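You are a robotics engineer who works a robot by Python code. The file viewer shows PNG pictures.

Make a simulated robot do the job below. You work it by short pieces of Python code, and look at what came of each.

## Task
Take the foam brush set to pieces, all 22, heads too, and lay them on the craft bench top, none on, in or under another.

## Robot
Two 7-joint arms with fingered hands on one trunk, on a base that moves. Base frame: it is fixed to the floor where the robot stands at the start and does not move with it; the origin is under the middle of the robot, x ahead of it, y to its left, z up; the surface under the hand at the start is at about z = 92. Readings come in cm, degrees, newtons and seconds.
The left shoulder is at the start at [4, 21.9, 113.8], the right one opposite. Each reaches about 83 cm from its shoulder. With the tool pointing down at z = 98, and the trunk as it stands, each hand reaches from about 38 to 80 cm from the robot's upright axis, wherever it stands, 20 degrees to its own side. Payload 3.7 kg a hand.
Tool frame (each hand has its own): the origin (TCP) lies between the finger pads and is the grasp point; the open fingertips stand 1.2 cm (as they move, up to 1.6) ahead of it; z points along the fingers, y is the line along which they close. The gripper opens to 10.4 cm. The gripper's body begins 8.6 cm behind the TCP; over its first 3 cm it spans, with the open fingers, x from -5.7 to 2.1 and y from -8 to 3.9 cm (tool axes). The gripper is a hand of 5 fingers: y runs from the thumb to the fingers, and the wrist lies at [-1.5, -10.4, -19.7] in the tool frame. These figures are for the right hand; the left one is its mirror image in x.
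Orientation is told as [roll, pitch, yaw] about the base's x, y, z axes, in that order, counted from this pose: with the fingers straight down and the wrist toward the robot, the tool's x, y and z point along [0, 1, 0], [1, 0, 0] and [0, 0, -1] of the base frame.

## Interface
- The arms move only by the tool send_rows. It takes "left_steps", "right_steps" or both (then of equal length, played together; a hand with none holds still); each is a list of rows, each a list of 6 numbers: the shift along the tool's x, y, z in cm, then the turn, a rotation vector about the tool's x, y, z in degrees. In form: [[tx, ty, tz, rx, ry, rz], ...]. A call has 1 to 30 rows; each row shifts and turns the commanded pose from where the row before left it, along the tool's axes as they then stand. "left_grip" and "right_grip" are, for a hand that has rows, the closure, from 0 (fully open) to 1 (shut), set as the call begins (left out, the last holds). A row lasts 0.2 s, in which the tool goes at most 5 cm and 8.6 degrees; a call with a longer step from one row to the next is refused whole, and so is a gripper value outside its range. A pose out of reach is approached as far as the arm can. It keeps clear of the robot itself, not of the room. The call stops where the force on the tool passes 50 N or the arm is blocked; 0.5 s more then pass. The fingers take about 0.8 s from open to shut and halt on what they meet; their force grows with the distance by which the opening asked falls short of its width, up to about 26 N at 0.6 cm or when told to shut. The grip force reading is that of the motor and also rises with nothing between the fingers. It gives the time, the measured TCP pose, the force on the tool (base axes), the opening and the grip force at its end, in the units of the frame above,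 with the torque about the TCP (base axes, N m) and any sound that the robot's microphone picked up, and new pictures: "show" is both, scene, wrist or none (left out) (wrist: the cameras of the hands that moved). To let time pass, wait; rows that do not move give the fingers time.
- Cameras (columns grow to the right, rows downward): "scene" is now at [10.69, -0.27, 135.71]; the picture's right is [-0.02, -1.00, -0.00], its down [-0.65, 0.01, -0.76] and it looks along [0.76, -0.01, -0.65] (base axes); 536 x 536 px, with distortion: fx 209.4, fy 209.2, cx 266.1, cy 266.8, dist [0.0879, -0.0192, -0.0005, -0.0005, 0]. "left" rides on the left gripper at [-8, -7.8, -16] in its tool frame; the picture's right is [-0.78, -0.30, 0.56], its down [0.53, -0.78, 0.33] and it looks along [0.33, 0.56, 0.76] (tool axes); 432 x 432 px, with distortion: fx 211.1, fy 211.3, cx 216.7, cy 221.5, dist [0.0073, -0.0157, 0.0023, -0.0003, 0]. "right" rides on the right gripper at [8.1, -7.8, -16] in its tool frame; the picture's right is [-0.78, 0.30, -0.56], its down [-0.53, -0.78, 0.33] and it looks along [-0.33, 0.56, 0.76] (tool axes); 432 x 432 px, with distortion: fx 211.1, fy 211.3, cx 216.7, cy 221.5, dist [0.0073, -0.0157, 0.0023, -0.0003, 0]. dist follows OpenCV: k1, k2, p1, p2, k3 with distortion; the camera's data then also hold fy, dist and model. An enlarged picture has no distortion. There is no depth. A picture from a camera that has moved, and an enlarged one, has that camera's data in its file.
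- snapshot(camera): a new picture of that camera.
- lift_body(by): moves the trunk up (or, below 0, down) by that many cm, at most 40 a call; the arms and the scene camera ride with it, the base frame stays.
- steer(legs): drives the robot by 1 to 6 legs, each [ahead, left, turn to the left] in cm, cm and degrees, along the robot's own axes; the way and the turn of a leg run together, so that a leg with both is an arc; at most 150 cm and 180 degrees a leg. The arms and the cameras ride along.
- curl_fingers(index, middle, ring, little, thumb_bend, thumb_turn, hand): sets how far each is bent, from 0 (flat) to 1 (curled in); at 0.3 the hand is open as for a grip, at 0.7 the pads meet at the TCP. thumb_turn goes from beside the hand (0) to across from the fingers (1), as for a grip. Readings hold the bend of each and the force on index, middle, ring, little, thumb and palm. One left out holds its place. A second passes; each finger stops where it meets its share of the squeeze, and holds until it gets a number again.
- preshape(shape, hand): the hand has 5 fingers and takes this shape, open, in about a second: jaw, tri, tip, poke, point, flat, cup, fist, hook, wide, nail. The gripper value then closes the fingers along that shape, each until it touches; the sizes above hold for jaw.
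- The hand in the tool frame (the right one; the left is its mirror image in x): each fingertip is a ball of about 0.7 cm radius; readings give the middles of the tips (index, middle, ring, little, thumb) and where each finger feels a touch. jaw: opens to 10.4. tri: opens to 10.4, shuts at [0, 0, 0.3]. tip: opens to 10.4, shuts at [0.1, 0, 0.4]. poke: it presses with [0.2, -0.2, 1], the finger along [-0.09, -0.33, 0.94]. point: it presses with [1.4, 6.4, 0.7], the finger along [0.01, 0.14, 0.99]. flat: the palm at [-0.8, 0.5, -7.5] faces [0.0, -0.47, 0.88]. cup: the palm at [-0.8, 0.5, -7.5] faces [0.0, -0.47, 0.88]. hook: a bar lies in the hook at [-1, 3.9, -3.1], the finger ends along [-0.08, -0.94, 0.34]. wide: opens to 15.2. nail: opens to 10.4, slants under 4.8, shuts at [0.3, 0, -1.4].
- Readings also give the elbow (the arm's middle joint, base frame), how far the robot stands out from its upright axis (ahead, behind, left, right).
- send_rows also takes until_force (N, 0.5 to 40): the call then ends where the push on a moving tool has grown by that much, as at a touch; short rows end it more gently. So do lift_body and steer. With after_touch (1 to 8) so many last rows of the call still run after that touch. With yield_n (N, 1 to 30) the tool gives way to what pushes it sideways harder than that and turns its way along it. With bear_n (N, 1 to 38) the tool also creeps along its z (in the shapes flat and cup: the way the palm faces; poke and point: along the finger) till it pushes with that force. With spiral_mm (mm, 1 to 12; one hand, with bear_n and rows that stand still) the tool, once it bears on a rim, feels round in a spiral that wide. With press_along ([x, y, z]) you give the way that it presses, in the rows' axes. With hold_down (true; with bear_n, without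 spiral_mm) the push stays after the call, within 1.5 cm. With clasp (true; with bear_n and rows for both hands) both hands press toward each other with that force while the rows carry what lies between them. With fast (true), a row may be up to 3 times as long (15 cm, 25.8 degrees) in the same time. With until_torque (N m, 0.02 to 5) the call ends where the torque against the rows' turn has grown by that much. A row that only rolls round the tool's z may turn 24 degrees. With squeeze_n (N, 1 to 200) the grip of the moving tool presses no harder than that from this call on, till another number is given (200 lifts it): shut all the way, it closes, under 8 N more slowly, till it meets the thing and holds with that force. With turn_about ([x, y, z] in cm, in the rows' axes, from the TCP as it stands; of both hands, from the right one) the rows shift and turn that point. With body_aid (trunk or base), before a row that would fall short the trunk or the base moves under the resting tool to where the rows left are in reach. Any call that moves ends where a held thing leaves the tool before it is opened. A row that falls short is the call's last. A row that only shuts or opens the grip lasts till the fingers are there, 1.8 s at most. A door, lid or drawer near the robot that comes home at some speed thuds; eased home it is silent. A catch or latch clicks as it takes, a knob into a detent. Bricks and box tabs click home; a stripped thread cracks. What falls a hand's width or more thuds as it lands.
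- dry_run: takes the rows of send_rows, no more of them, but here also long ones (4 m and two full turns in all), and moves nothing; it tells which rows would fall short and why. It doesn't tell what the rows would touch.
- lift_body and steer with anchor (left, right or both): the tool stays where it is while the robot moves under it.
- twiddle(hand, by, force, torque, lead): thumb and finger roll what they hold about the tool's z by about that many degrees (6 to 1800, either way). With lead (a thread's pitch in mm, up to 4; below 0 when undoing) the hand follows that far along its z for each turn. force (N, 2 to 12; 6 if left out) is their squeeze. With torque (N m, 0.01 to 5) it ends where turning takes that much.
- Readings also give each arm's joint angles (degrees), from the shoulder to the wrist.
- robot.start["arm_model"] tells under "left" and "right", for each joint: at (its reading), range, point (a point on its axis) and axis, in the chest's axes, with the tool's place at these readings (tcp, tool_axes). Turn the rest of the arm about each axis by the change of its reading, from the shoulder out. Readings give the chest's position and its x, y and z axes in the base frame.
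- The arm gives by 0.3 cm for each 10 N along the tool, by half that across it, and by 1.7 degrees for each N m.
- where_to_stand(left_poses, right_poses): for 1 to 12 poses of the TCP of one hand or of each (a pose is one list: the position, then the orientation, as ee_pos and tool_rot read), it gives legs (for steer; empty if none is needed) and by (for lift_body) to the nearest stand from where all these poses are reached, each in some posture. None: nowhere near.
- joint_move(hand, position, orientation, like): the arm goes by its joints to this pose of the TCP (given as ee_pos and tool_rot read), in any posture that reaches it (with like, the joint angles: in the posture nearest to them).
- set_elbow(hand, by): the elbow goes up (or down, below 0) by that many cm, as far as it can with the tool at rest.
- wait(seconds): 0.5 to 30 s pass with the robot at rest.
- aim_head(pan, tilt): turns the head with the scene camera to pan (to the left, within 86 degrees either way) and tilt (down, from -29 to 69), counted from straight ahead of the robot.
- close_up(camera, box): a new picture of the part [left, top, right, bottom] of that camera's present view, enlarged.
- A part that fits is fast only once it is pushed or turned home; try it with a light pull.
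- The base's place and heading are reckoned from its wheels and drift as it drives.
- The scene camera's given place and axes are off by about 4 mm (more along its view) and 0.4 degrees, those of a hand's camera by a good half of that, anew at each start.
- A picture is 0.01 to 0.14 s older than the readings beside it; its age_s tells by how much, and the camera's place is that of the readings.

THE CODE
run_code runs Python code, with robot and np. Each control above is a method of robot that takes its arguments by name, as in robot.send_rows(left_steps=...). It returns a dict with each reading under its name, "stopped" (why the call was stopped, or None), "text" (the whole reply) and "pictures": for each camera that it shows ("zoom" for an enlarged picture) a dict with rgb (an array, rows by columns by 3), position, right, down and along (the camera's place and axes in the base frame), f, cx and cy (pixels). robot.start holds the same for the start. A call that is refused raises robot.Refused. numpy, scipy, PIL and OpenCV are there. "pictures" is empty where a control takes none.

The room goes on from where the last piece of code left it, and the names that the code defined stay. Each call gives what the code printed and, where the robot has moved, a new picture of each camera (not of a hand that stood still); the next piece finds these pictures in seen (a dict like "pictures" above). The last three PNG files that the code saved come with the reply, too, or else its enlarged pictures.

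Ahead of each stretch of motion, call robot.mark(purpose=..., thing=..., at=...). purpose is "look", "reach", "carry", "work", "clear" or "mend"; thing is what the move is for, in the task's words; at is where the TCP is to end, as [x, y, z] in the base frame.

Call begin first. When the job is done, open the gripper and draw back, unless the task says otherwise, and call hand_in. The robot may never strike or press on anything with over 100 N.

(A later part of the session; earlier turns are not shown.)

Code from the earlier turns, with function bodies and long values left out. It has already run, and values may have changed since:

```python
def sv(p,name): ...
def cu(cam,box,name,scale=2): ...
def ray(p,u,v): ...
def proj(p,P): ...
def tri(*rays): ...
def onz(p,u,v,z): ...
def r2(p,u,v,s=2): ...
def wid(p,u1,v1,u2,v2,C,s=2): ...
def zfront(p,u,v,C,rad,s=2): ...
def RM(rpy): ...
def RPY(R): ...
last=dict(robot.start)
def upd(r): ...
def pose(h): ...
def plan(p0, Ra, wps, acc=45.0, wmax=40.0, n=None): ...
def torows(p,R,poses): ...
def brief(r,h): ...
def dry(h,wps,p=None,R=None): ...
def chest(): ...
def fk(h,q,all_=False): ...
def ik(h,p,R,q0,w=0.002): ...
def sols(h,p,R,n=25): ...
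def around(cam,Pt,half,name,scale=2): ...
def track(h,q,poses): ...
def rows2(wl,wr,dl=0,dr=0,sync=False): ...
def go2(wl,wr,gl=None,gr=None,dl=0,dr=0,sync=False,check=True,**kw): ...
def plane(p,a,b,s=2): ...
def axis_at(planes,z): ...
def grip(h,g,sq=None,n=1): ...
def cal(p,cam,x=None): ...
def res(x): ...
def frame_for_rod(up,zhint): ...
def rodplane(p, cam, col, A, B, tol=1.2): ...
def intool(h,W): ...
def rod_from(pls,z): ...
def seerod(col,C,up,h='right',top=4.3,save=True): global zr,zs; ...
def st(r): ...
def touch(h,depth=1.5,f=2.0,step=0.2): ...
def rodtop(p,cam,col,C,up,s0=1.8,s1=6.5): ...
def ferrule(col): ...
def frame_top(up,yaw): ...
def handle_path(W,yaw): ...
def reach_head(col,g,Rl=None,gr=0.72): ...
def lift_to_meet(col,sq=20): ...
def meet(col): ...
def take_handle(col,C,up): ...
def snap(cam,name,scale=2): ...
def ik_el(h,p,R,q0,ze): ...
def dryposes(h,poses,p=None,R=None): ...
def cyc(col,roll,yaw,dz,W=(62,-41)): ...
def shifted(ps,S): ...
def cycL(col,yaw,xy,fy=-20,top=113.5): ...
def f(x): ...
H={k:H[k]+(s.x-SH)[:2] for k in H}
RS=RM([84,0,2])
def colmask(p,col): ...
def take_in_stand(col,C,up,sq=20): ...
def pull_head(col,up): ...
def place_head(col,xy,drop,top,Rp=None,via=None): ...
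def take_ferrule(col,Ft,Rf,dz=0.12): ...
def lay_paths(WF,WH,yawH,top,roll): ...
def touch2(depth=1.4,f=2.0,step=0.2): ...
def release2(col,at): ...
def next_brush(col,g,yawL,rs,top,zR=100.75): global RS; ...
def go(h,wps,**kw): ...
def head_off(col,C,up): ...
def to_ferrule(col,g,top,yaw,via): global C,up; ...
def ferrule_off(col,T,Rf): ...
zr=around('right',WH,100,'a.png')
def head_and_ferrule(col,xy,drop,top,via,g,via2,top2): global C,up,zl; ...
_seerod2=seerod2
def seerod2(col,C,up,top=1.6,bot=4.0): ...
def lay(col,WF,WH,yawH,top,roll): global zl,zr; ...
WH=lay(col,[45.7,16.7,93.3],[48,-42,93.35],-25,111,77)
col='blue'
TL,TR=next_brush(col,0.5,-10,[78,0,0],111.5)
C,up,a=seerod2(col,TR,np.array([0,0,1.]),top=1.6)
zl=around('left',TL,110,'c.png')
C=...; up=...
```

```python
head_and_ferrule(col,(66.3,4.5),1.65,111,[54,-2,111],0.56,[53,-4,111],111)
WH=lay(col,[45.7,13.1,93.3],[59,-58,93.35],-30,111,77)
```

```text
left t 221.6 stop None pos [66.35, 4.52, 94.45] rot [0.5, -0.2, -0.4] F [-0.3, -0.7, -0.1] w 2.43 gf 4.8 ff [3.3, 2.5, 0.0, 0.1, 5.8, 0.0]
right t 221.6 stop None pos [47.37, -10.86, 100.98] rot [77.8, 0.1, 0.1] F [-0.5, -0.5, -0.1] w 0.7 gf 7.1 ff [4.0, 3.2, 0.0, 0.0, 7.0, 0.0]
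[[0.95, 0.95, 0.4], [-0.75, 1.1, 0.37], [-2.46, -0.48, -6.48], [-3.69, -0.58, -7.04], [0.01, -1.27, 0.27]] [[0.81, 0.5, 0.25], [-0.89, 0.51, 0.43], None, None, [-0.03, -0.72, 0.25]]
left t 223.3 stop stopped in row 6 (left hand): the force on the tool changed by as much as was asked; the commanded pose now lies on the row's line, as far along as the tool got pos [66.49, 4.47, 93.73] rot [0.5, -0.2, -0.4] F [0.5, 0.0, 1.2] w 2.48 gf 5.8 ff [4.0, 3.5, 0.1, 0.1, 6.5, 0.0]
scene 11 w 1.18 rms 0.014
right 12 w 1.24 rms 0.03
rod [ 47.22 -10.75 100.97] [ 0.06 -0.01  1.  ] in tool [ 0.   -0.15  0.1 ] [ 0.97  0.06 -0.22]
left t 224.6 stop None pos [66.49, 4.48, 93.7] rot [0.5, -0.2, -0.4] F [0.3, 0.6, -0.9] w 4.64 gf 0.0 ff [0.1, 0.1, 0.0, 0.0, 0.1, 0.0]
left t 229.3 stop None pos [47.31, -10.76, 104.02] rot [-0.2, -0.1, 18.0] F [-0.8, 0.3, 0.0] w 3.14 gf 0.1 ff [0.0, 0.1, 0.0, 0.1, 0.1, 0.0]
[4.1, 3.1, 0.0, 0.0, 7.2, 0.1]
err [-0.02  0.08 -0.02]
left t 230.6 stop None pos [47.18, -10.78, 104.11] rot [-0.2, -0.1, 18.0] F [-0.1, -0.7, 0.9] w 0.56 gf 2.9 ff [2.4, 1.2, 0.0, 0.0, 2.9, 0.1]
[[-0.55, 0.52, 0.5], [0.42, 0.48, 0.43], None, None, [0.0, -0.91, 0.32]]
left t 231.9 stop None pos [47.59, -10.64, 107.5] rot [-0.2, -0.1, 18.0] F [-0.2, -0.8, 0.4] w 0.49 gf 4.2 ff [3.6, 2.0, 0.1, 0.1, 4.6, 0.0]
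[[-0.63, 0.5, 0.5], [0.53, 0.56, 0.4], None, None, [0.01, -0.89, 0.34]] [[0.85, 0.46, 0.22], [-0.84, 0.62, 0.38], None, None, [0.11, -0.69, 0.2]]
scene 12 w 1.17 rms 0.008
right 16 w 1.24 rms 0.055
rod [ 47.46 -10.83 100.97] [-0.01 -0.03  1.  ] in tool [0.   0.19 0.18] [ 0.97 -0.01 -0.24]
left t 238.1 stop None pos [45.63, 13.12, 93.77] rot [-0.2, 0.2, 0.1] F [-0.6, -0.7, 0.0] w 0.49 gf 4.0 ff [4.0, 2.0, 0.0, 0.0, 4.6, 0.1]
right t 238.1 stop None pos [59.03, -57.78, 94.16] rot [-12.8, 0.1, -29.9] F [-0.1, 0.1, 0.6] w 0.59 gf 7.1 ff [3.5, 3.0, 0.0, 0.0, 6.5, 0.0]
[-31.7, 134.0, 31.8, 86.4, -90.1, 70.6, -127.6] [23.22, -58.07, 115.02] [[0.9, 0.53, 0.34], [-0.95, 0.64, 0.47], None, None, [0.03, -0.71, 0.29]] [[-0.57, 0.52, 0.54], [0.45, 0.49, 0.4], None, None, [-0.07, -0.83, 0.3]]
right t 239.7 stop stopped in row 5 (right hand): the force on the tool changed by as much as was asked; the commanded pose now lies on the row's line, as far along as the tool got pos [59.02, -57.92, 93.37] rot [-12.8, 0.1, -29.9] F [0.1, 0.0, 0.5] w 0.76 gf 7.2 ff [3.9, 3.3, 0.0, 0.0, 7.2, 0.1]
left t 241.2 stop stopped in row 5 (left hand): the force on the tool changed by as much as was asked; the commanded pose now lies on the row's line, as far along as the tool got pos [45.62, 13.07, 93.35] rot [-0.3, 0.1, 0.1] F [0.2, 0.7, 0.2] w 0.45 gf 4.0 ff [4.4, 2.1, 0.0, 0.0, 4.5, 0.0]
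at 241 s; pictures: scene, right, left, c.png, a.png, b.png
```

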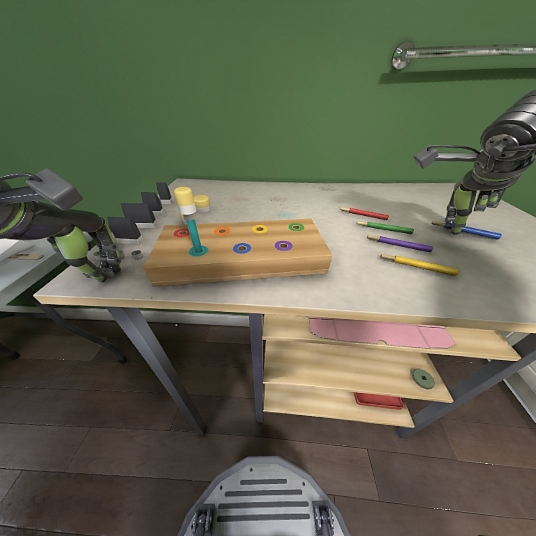

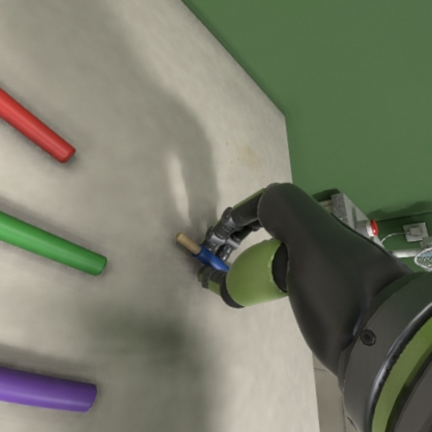

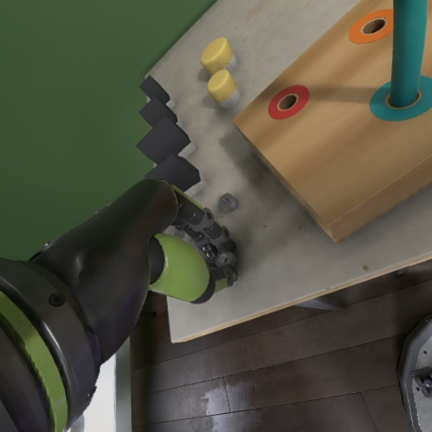

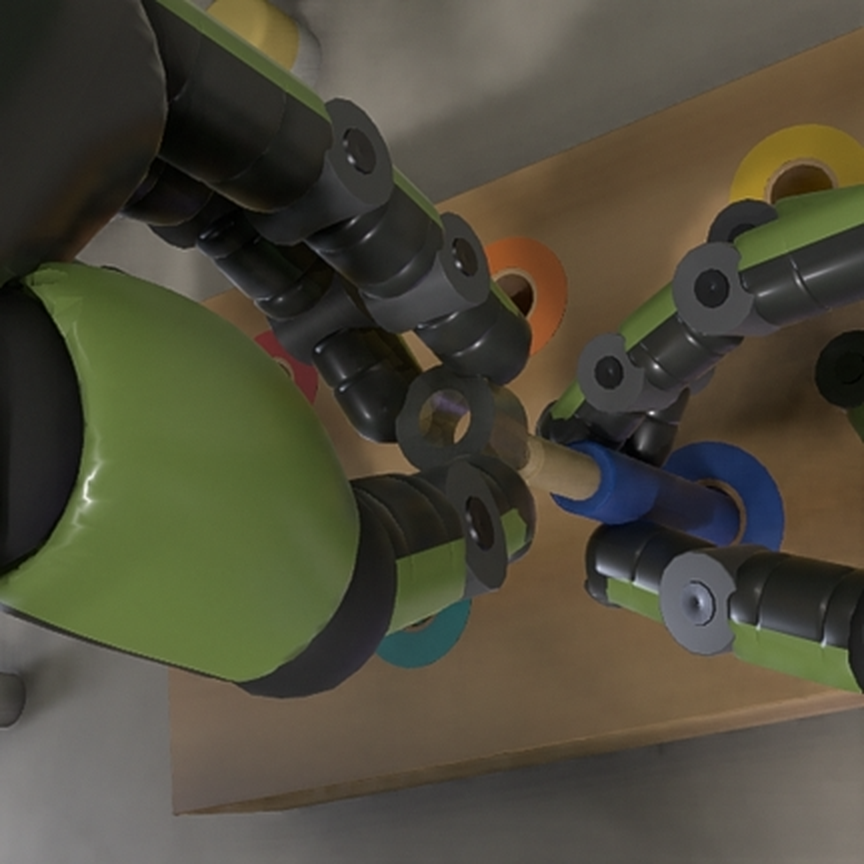

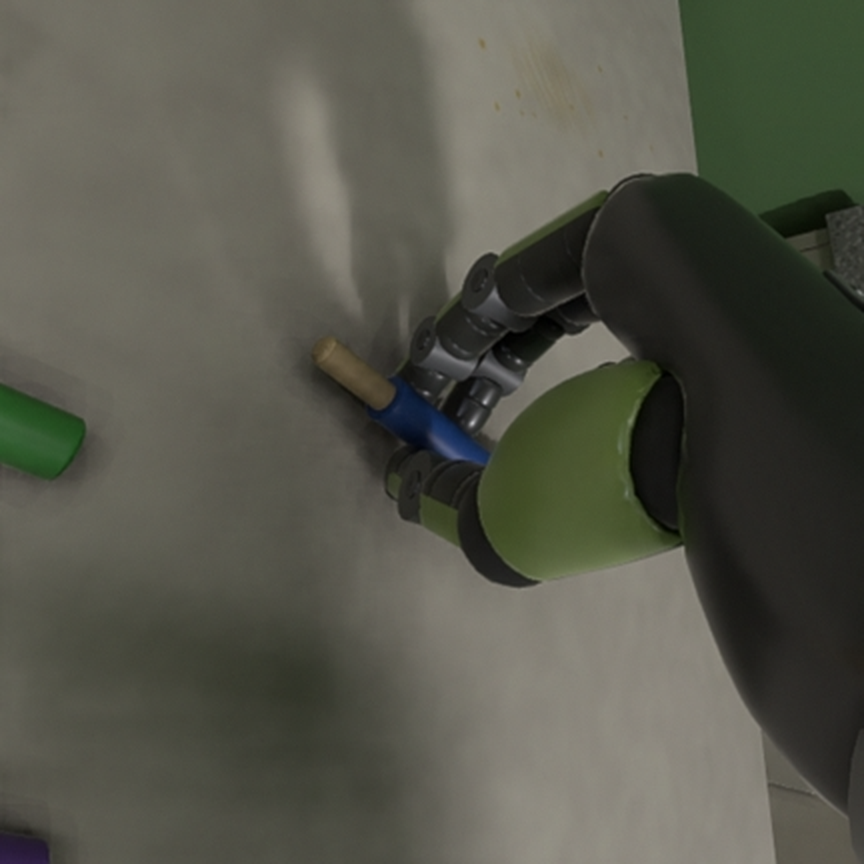

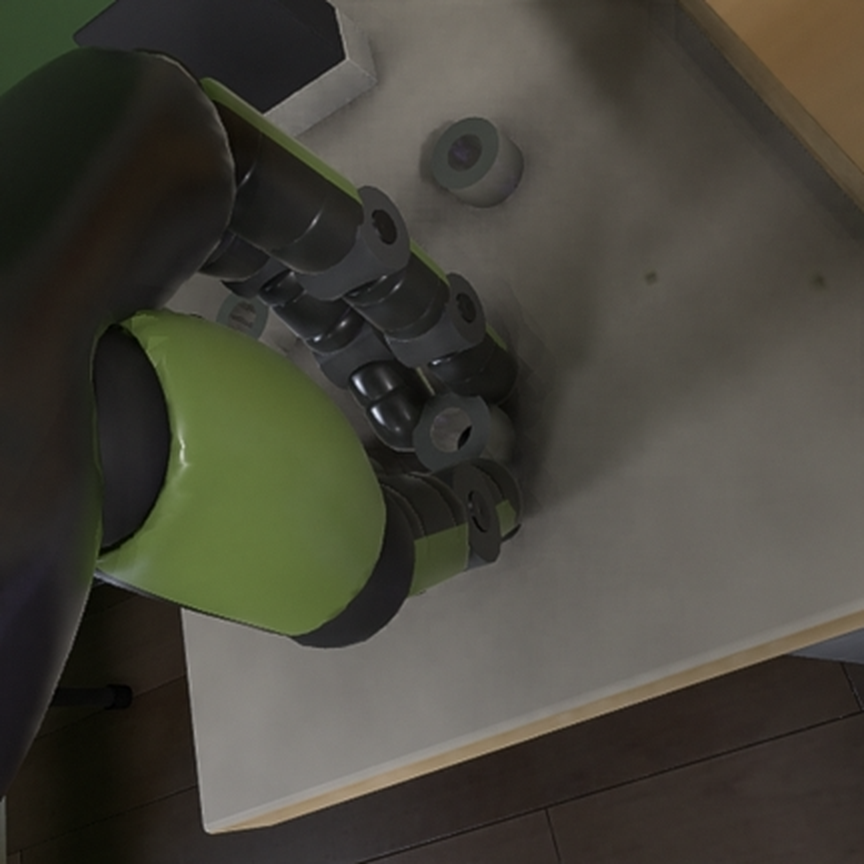

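```python
release2('blue',WH+[0,0,8])
for yaw in(0,5,10,15,-5):print(yaw,dryposes('right',[(pose('right')[0]+[0,0,9],pose('right')[1]),(np.array([48,-30,105]),RM([62,0,yaw-5]))]+shifted(cyc('teal',78,yaw,0,W=(51,-58))[2:8],np.array([0,0,0.25]))))
```

```text
left t 242.7 stop None pos [45.64, 13.06, 93.32] rot [-0.3, 0.2, 0.1] F [0.2, 0.3, 0.7] w 3.13 gf 0.1 ff [0.0, 0.0, 0.1, 0.0, 0.0, 0.1]
right t 242.7 stop None pos [59.03, -57.93, 93.37] rot [-12.8, 0.1, -29.9] F [0.5, -0.9, -1.1] w 2.78 gf 0.0 ff [0.0, 0.0, 0.0, 0.0, 0.0, 0.1]
0 OK
5 short: row 6, 7, 8 (row 6: joint 2, 5 at its end (1 is at the shoulder); short by 9.7 cm and 11.0 degrees; a
10 OK
15 OK
-5 short: row 4, 5 (row 4: joint 1, 2 at its end (1 is at the shoulder); short by 0.5 cm and 0.0 degrees; anoth
at 243 s; pictures: scene, right, left
```

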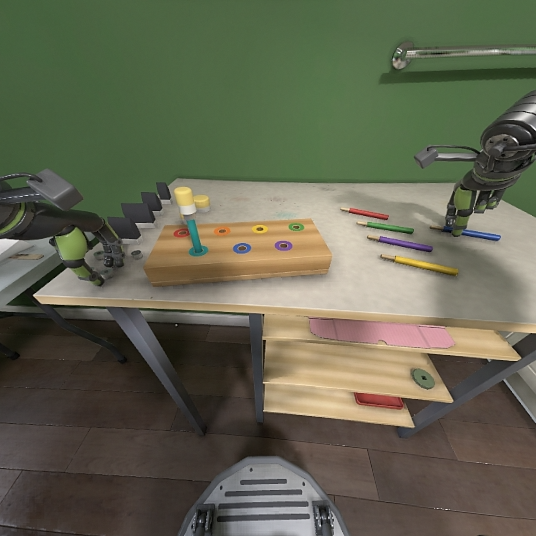

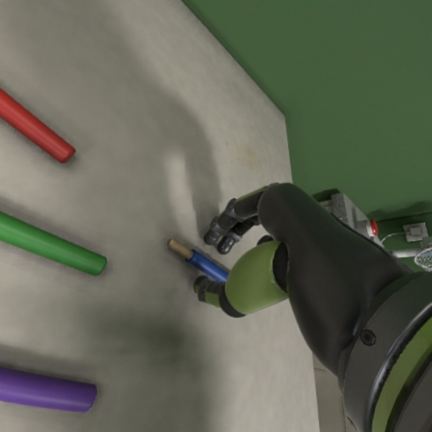

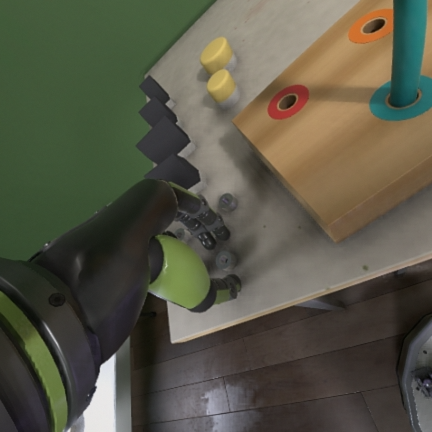

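```python
zr=around('right',WH,70,'a.png');zs=around('scene',WH,50,'b.png')
```

```text
at 243 s; pictures: a.png, b.png
```

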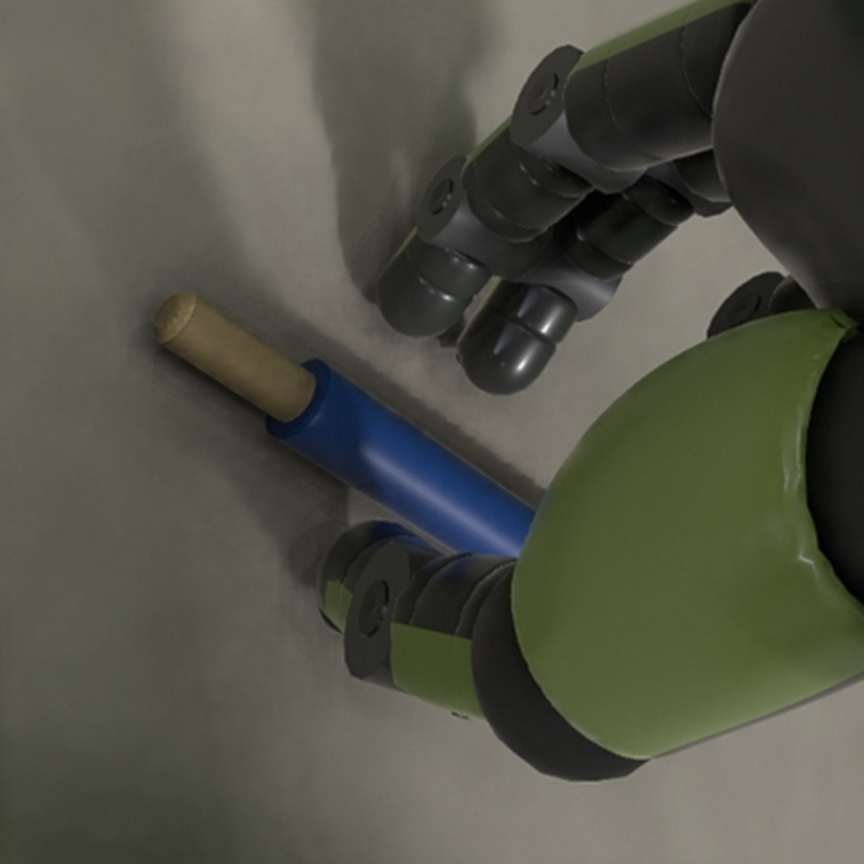

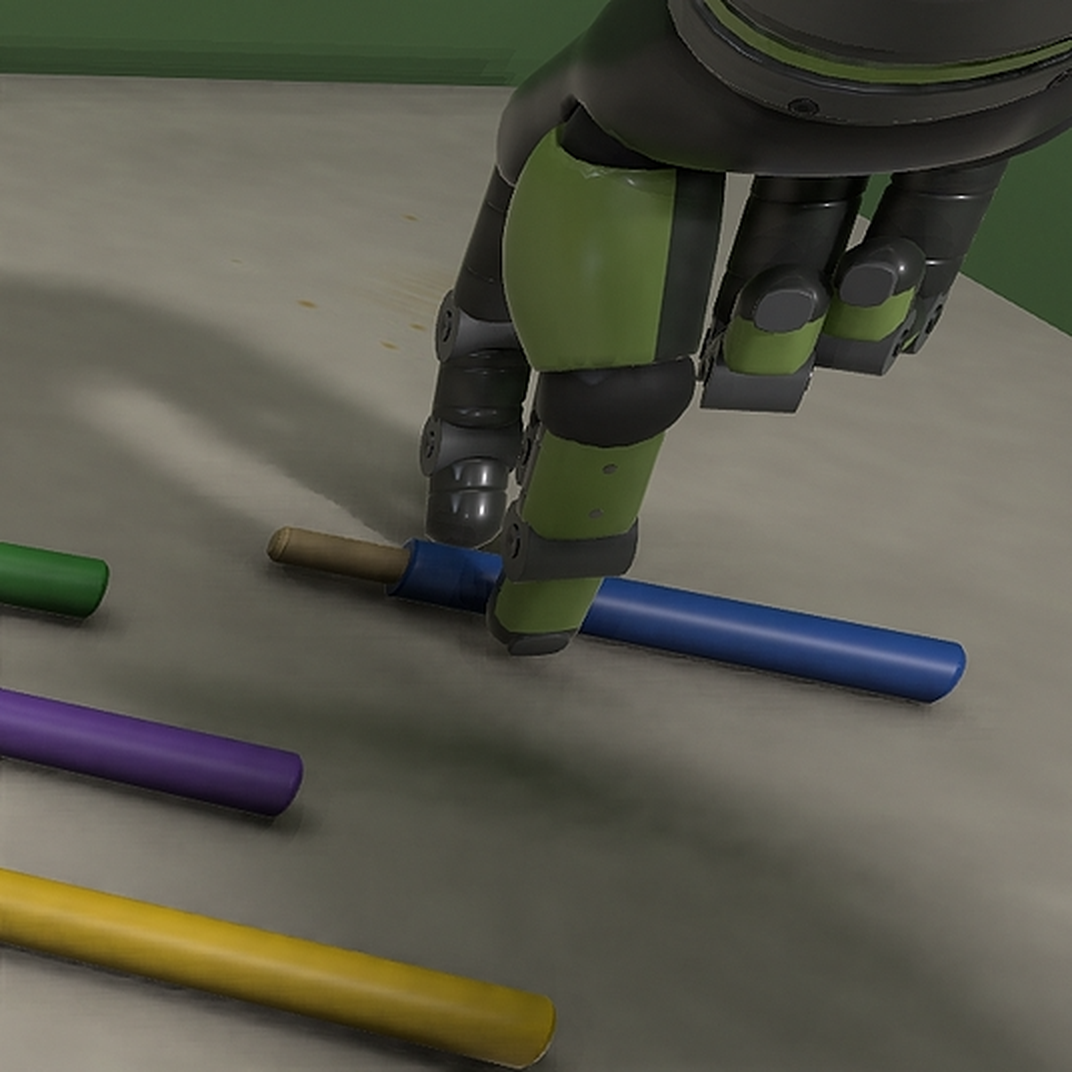

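```python
col='teal'
def head_off(col,C,up,sq=18):
    r=upd(robot.send_rows(left_steps=[[0.]*6],left_grip=1.0,squeeze_n=sq));brief(r,'left');print(r.get('left_touch'))
    if len([t for t in (r.get('left_touch') or []) if t])<3: raise RuntimeError('head grip')
    C,up,a=seerod2(col,C,up,top=1.6)
    C,up=take_in_stand(col,C,up)
    r=pull_head(col,np.array([0,0,1.]));print(r.get('left_touch'))
    C,up,a=seerod2(col,C,up,top=1.6)
    return C,up
TL,TR=next_brush(col,0.6,5,[78,0,10],111)
C,up,a=seerod2(col,TR,np.array([0,0,1.]),top=1.6)
zl=around('left',TL,110,'c.png')
if a is not None and abs(a[2]-2.6)<0.5 and abs(a[1])<0.5 and not last['stopped']:
    C,up=head_off(col,C,up,sq=14);print(last['right_joint angles'])
```

```text
left t 248.1 stop None pos [46.78, -3.03, 106.01] rot [0.1, 0.0, 4.7] F [0.7, -0.1, 0.2] w 3.96 gf 0.0 ff [0.1, 0.1, 0.0, 0.1, 0.1, 0.1]
right t 248.1 stop None pos [47.21, -5.63, 101.19] rot [78.0, 0.3, 9.8] F [0.2, 0.8, 0.5] w 2.86 gf 0.0 ff [0.0, 0.0, 0.0, 0.0, 0.0, 0.0]
[-45.9, 146.8, 54.6, 123.5, -26.7, -17.5, -129.5] [30.35, -51.97, 115.14] [27.59, 24.15, 117.65]
scene 21 w 1.18 rms 0.005
right 22 w 1.12 rms 0.01
rod [ 46.83  -3.08 100.97] [ 0.01 -0.    1.  ] in tool [0.   0.07 2.64] [ 0.98 -0.   -0.21]
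left t 249.4 stop None pos [46.8, -3.01, 105.99] rot [0.1, 0.0, 4.7] F [0.8, -0.1, 0.2] w 1.55 gf 9.6 ff [4.0, 2.1, 0.0, 0.1, 6.1, 0.0]
[[-0.7, 1.01, 0.47], [0.61, 1.03, 0.33], None, None, [-0.13, -1.19, 0.33]]
scene 21 w 1.19 rms 0.005
right 22 w 1.13 rms 0.009
rod [ 46.84  -3.06 100.97] [ 0.01 -0.01  1.  ] in tool [0.   0.07 2.67] [ 0.98  0.01 -0.21]
right t 250.7 stop None pos [46.95, -3.2, 100.87] rot [77.4, -0.1, 10.3] F [0.0, 1.1, -0.4] w 2.86 gf 0.0 ff [0.0, 0.0, 0.1, 0.1, 0.1, 0.0]
scene 11 w 1.17 rms 0.009
right 17 w 1.14 rms 0.01
rod [ 46.77  -3.1  100.97] [ 0.01 -0.01  1.  ] in tool [ 0.   -0.16  0.14] [ 0.97  0.   -0.23]
t 252.2 None | L [46.81, -3.02, 105.99] [0.07, -0.29, -0.03] [8.7, 5.8, 0.0, 0.1, 13.8, 0.1] | R [46.93, -3.24, 101.12] [0.2, 0.34, 0.06] 0.62 [7.8, 10.5, 0.0, 0.0, 18.4, 0.0]
   Rtips [[0.84, 0.94, 0.41], [-0.8, 1.0, 0.37], [0.0, -1.12, 0.34]] touch [[0.73, 0.46, 0.03], [-0.87, 0.65, 0.26], None, None, [0.0, -0.66, 0.15]] []
Traceback (most recent call last):
  File "code67", line 15, in <module>
    C,up=head_off(col,C,up,sq=14);print(last['right_joint angles'])
         ~~~~~~~~^^^^^^^^^^^^^^^^
  File "code67", line 7, in head_off
    C,up=take_in_stand(col,C,up)
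         ~~~~~~~~~~~~~^^^^^^^^^^
  File "code51", line 15, in take_in_stand
    if r['right_grip_width']<0.5 or len(tz)<3 or not 0.17<np.mean(tz)<0.5: raise RuntimeError('poor grip')
                                                                           ^^^^^^^^^^^^^^^^^^^^^^^^^^^^^^^
RuntimeError: poor grip
at 252 s; pictures: scene, right, left, c.png, b.png, a.png
```

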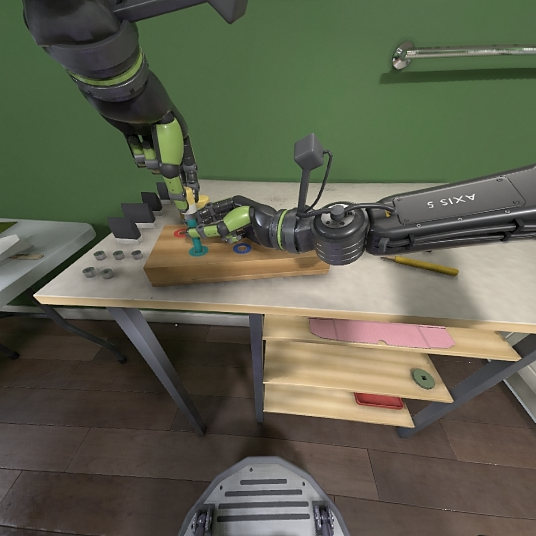

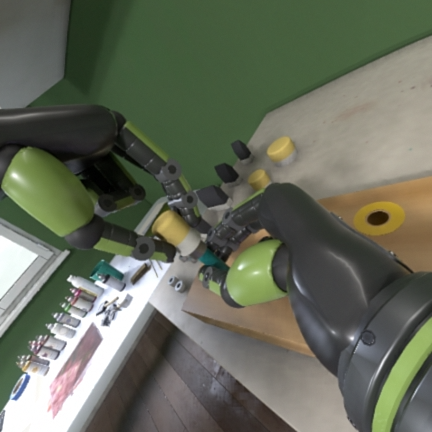

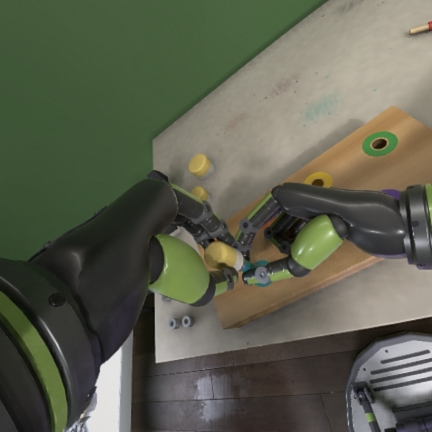

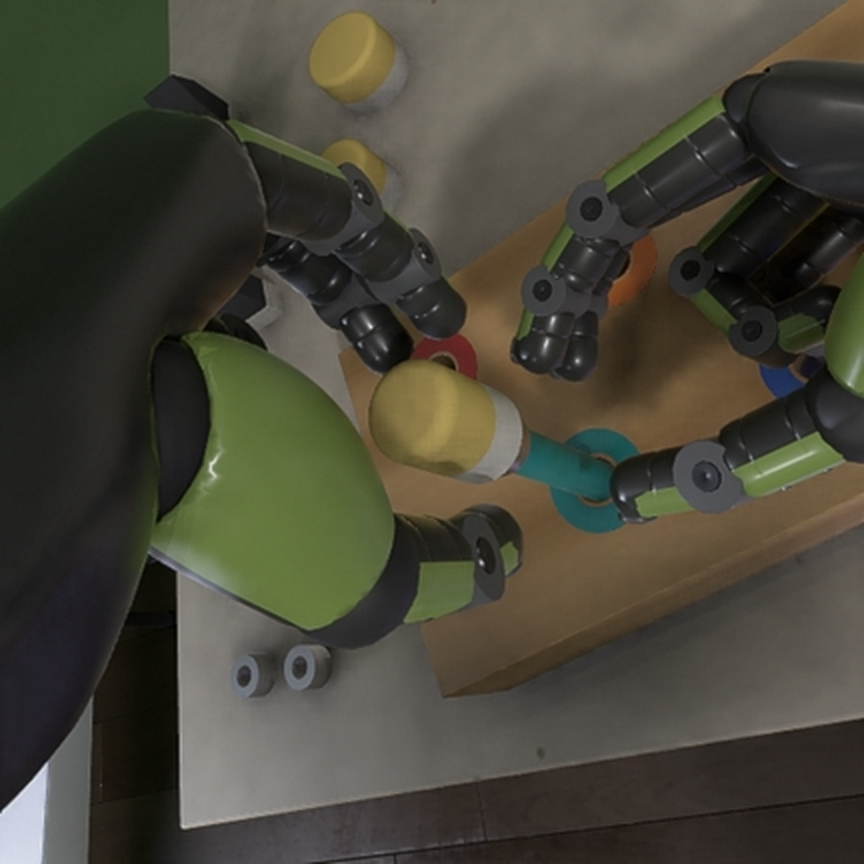

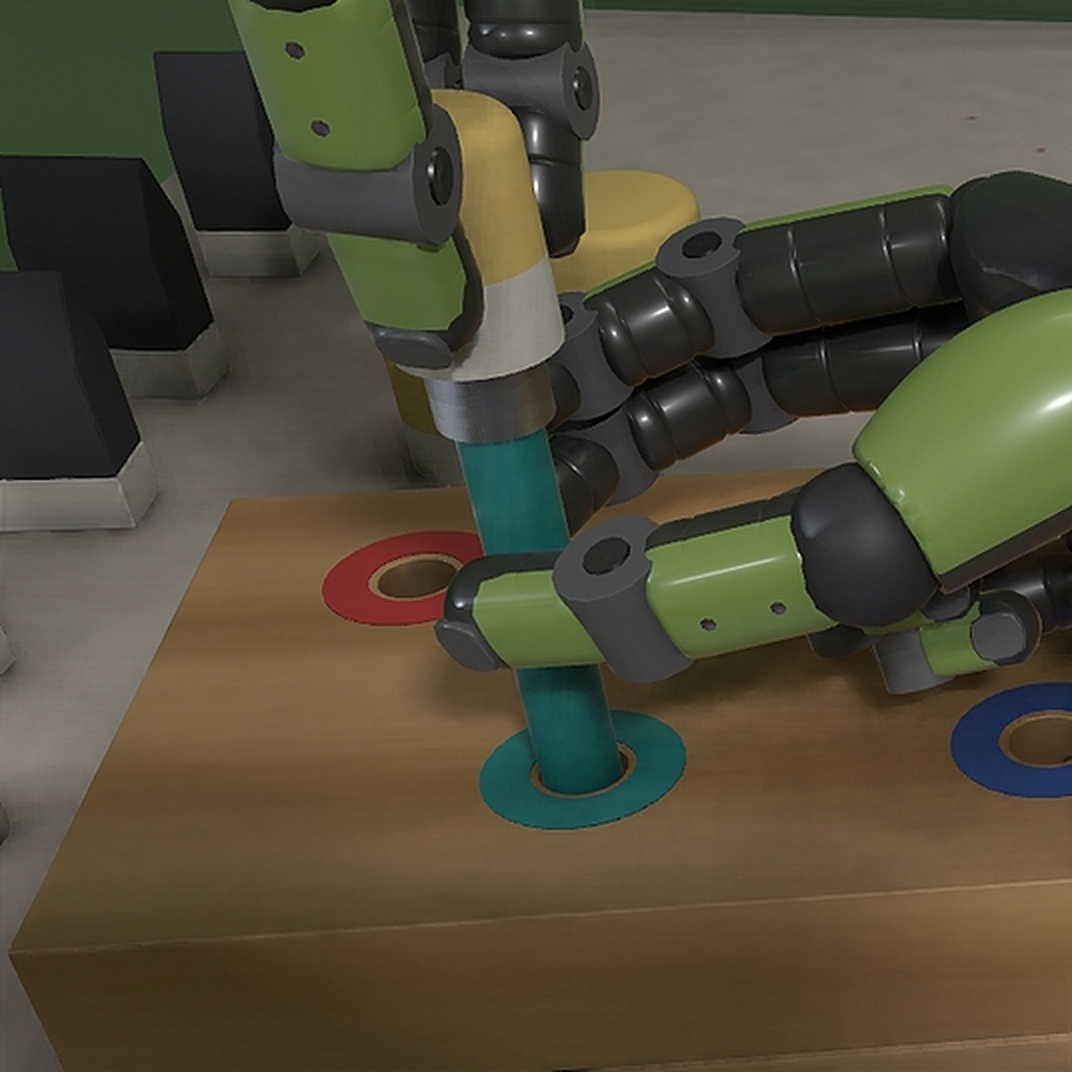

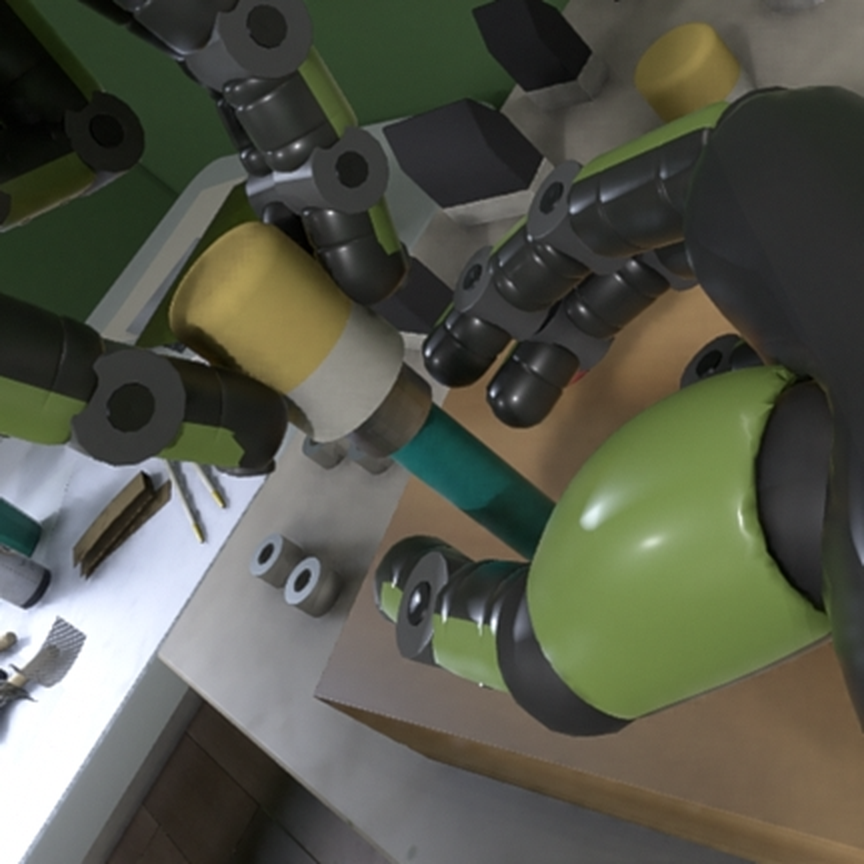

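```python
p,R=pose('right');hd=RS[:,2]*[1,1,0];hd/=np.linalg.norm(hd)
T=p-hd*0.3+[0,0,-0.2]
robot.mark(purpose='mend',thing='handle of the teal brush, grip anew',at=T.tolist())
r=go('right',[(T,RS,3,0)],grip=0.78,pre=2)
C,up,a=seerod2(col,C,up)
r=upd(robot.send_rows(right_steps=[[0.]*6]*2,right_grip=1.0,squeeze_n=20));st(r)
tz=[t[2] for t in (r.get('right_touch') or []) if t]
if len(tz)==3 and 0.2<np.mean(tz)<0.5:
    r=pull_head(col,np.array([0,0,1.]));print(r.get('left_touch'))
C,up,a=seerod2(col,C,up)
```

```text
right t 253.9 stop None pos [46.9, -3.48, 100.85] rot [78.1, -0.3, 9.7] F [-0.4, -0.4, 1.3] w 2.29 gf 0.0 ff [0.1, 0.0, 0.0, 0.5, 0.0, 0.1]
scene 11 w 1.19 rms 0.004
right 18 w 1.14 rms 0.008
rod [ 46.95  -3.05 100.97] [-0.01 -0.02  1.  ] in tool [0.   0.12 0.43] [ 0.98 -0.   -0.22]
t 255.2 None | L [46.79, -3.0, 105.99] [0.12, 0.06, 0.09] [9.2, 5.1, 0.1, 0.0, 13.6, 0.1] | R [46.87, -3.47, 100.84] [-0.18, -0.1, 0.89] 0.73 [9.3, 7.8, 0.0, 1.0, 18.1, 0.0]
   Rtips [[0.91, 1.03, 0.38], [-0.91, 0.98, 0.34], [0.02, -1.11, 0.33]] touch [[0.88, 0.54, 0.28], [-0.85, 0.57, 0.43], None, [-5.2, 1.37, -4.45], [-0.05, -0.68, 0.45]] []
scene 13 w 1.2 rms 0.008
right 14 w 1.19 rms 0.026
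rod [ 46.97  -3.05 100.97] [ 0.03 -0.    1.  ] in tool [0.   0.16 0.41] [ 0.98  0.04 -0.21]
at 255 s; pictures: scene, right, b.png, a.png
```

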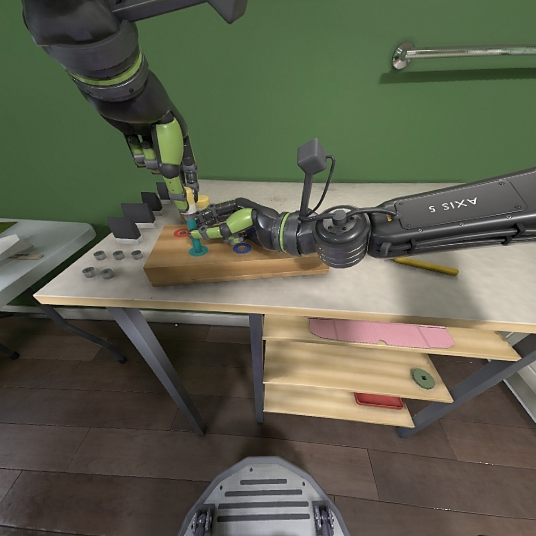

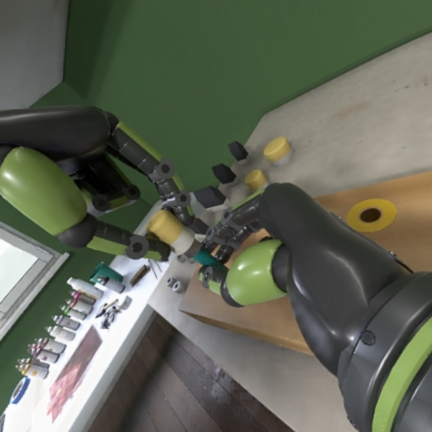

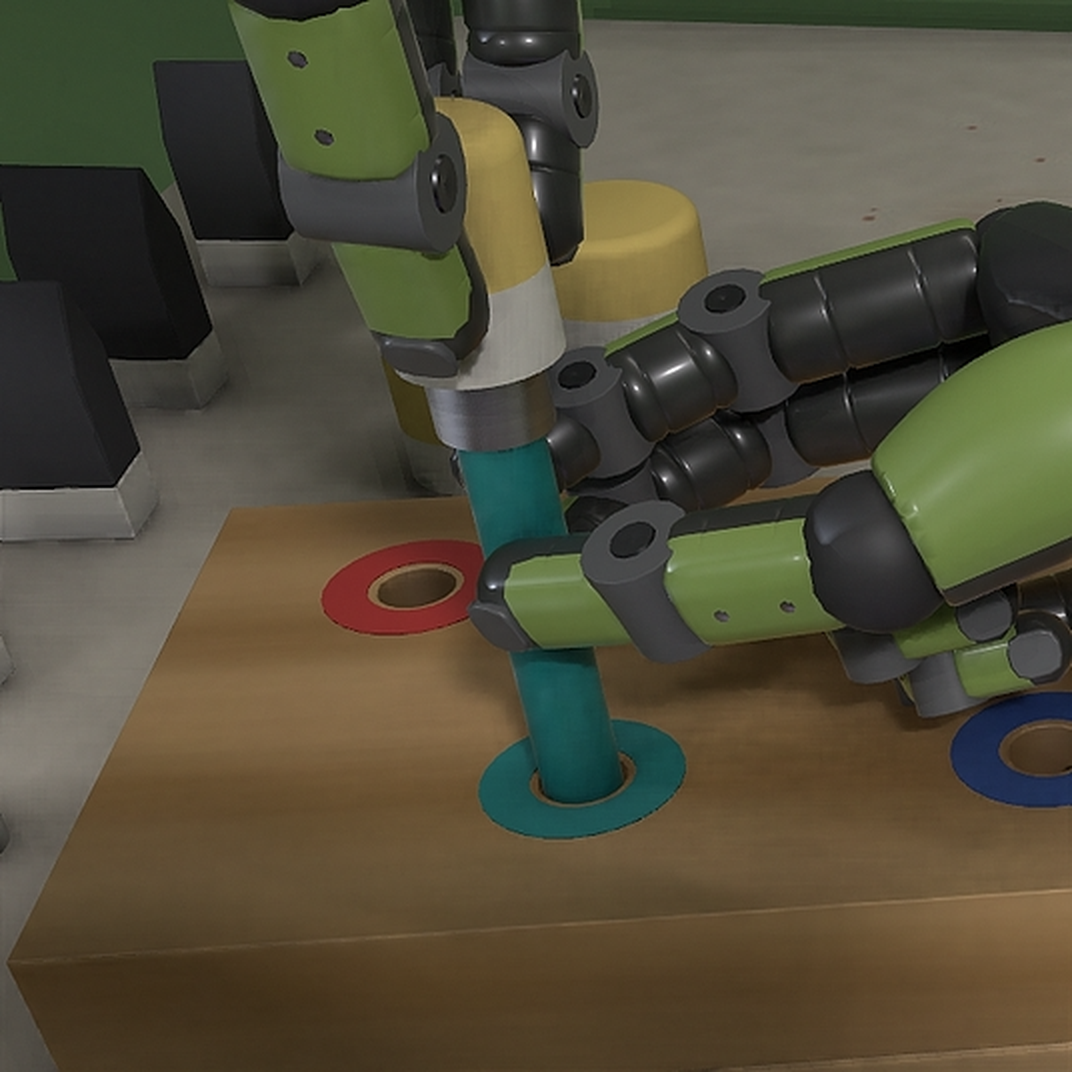

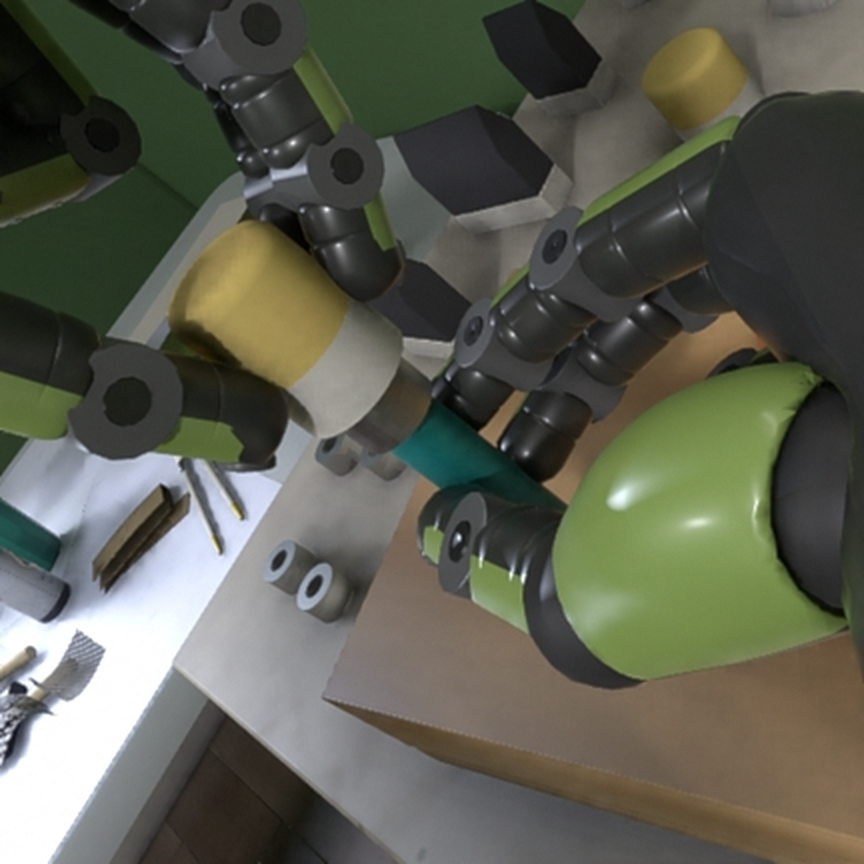

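```python
r=pull_head(col,np.array([0,0,1.]));print(r.get('left_touch'))
C,up,a=seerod2(col,C,up)
```

```text
t 257.2 None | L [46.73, -2.84, 108.05] [0.0, -0.5, -1.0] [9.6, 5.5, 0.0, 0.1, 14.3, 0.0] | R [46.85, -3.51, 100.87] [-0.5, -0.6, 0.1] 0.62 [7.4, 5.3, 0.0, 0.1, 12.6, 0.0]
   Rtips [[0.86, 1.07, 0.41], [-0.91, 0.98, 0.34], [0.02, -1.11, 0.33]] touch [[0.82, 0.63, 0.39], [-0.92, 0.57, 0.45], None, None, [0.11, -0.66, 0.4]] ['heard: pop']
[[-0.72, 0.99, 0.53], [0.61, 1.05, 0.37], None, None, [-0.12, -1.14, 0.19]]
scene 13 w 1.19 rms 0.008
right 14 w 1.2 rms 0.015
rod [ 46.95  -2.99 100.97] [ 0.01 -0.    1.  ] in tool [0.   0.19 0.5 ] [ 0.98  0.   -0.21]
at 257 s; pictures: scene, left, b.png, a.png
```

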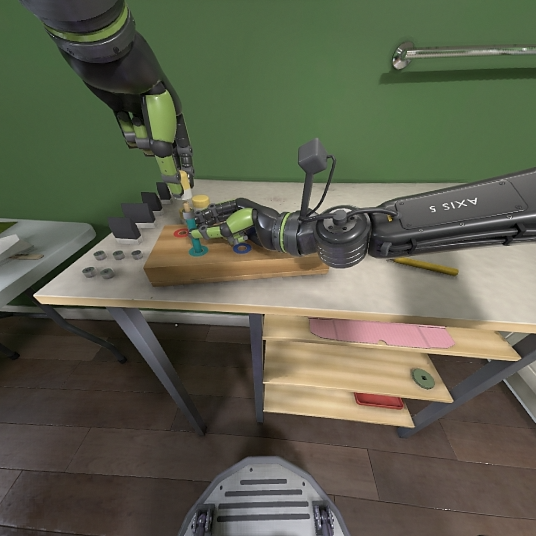

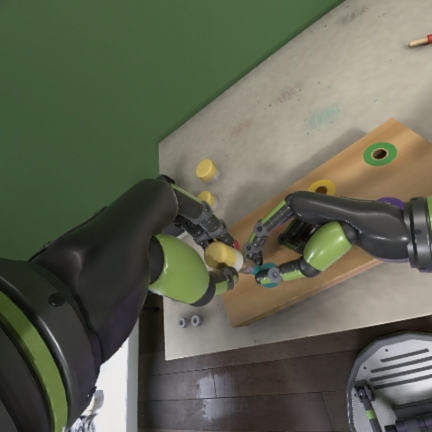

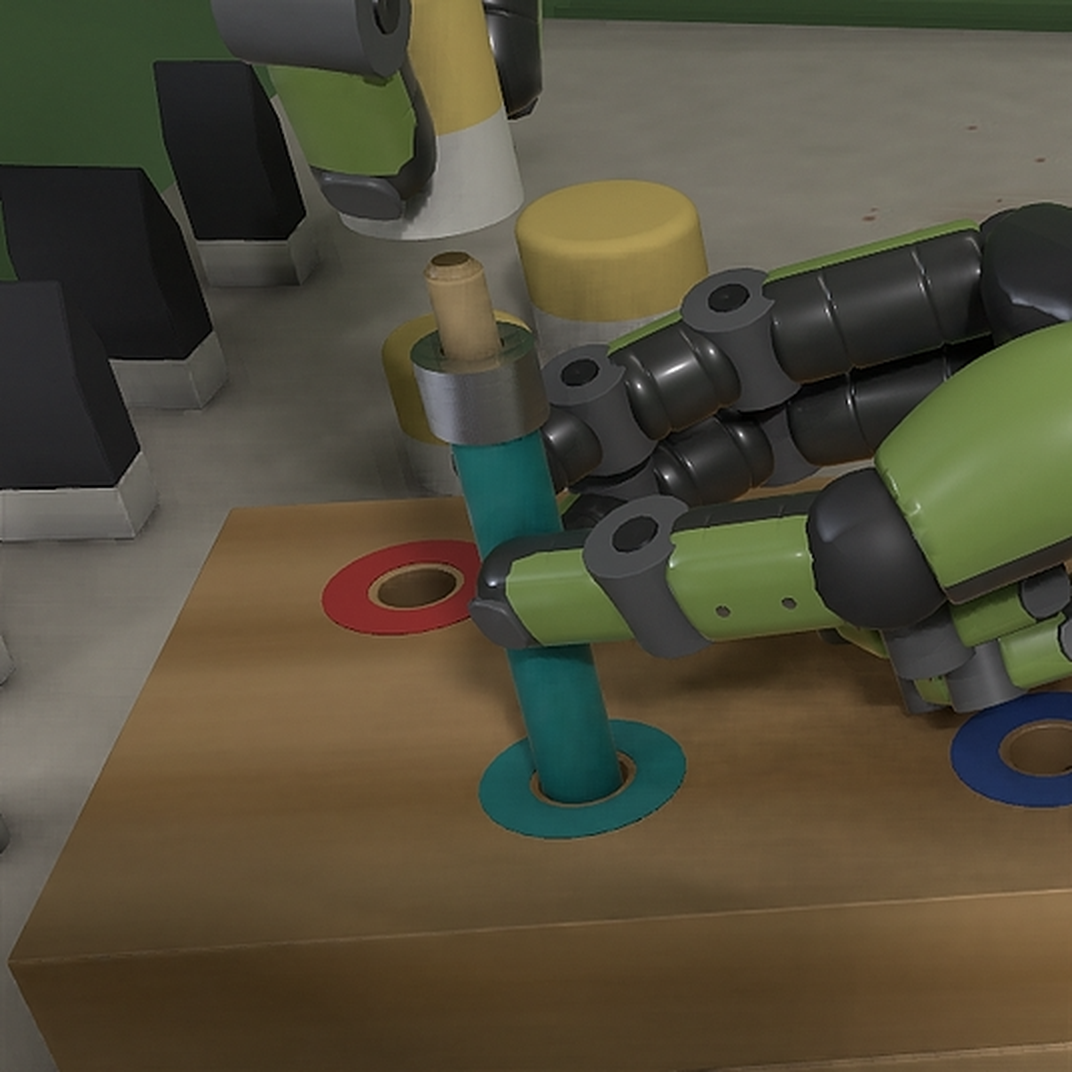

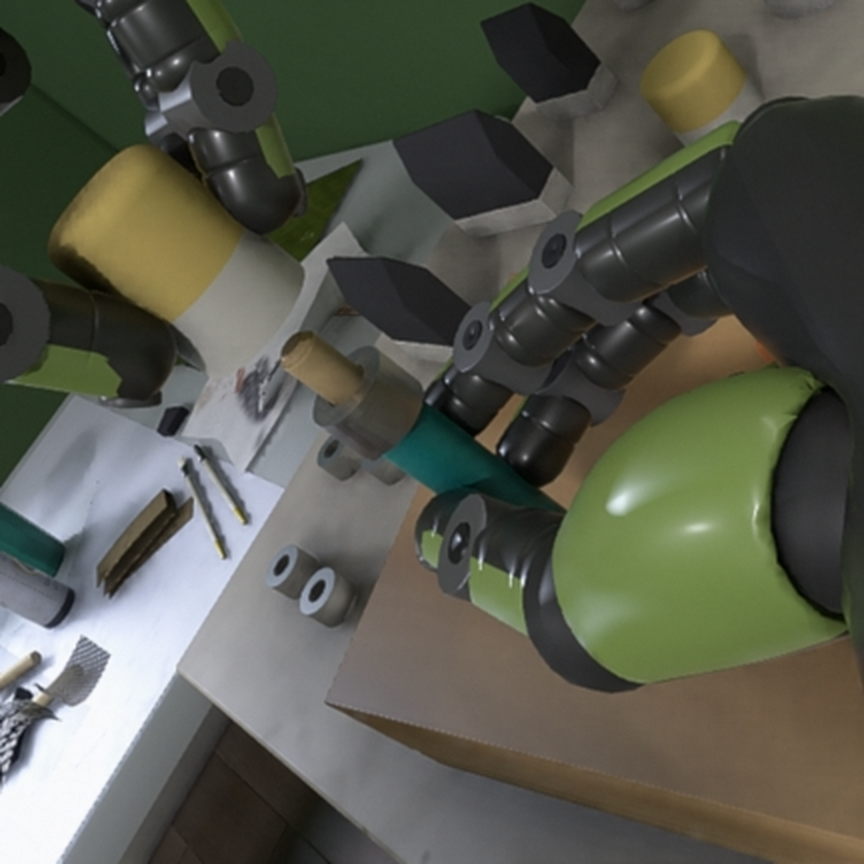

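```python
head_and_ferrule(col,(65.5,-2.5),1.8,110.5,[57,-2.5,110],0.66,[52,-3,110.5],110.5)
```

```text
left t 259.6 stop None pos [65.61, -2.64, 94.55] rot [-0.1, 0.0, 0.1] F [-0.1, 0.5, 0.2] w 1.42 gf 6.9 ff [6.2, 2.2, 0.0, 0.0, 7.5, 0.1]
right t 259.6 stop None pos [46.87, -3.52, 100.87] rot [78.3, 0.2, 9.8] F [-0.7, -0.8, -0.9] w 0.7 gf 7.1 ff [4.4, 1.9, 0.0, 0.1, 6.9, 0.1]
[[0.86, 1.07, 0.41], [-0.79, 1.15, 0.32], [-2.5, -0.38, -6.56], [-3.71, -0.51, -7.18], [-0.09, -1.23, 0.33]] [[0.88, 0.61, 0.3], [-0.9, 0.6, 0.47], None, None, [-0.09, -0.68, 0.49]]
left t 261.3 stop stopped in row 6 (left hand): the force on the tool changed by as much as was asked; the commanded pose now lies on the row's line, as far along as the tool got pos [65.64, -2.67, 93.77] rot [0.0, 0.1, 0.1] F [0.2, -0.1, 0.8] w 1.43 gf 7.2 ff [6.4, 2.2, 0.1, 0.1, 7.9, 0.0]
scene 13 w 1.2 rms 0.007
right 15 w 1.2 rms 0.024
rod [ 46.94  -2.96 100.97] [0.02 0.01 1.  ] in tool [0.   0.15 0.55] [ 0.98  0.02 -0.2 ]
left t 262.7 stop None pos [65.64, -2.67, 93.73] rot [0.0, 0.1, 0.1] F [-0.2, 0.0, -0.1] w 3.29 gf 0.1 ff [0.1, 0.0, 0.1, 0.0, 0.0, 0.0]
left t 266.0 stop None pos [46.87, -2.87, 104.25] rot [0.1, -0.1, 17.9] F [-0.3, -0.3, -0.1] w 3.29 gf 0.1 ff [0.0, 0.0, 0.1, 0.0, 0.1, 0.0]
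[3.6, 1.5, 0.0, 0.0, 5.2, 0.0]
err [-0.07  0.1   0.21]
left t 267.2 stop None pos [46.96, -3.13, 103.9] rot [0.1, -0.1, 17.9] F [-0.3, -0.1, -0.5] w 3.29 gf 0.0 ff [0.1, 0.0, 0.0, 0.1, 0.0, 0.0]
left t 268.7 stop None pos [46.97, -3.12, 103.92] rot [0.1, -0.1, 17.9] F [0.6, 0.4, 0.3] w 0.83 gf 3.3 ff [3.0, 0.7, 0.1, 0.0, 2.8, 0.0]
[[-0.49, 0.3, 0.47], [0.47, 0.52, 0.38], None, None, [0.02, -1.0, 0.32]]
left t 270.0 stop None pos [46.87, -2.89, 107.32] rot [0.1, -0.1, 17.9] F [0.2, -0.1, -0.4] w 0.86 gf 3.0 ff [2.4, 0.9, 0.0, 0.0, 2.8, 0.1]
[[-0.55, 0.23, 0.43], [0.48, 0.53, 0.29], None, None, [0.04, -1.03, 0.26]] [[1.07, 0.71, 0.43], [-0.78, 0.52, 0.55], None, None, [-0.01, -0.71, 0.42]]
scene 14 w 1.21 rms 0.003
right 17 w 1.21 rms 0.028
rod [ 46.91  -2.95 100.97] [0.01 0.01 1.  ] in tool [0.   0.11 0.67] [ 0.98  0.01 -0.2 ]
at 270 s; pictures: scene, left, b.png, a.png, c.png
```

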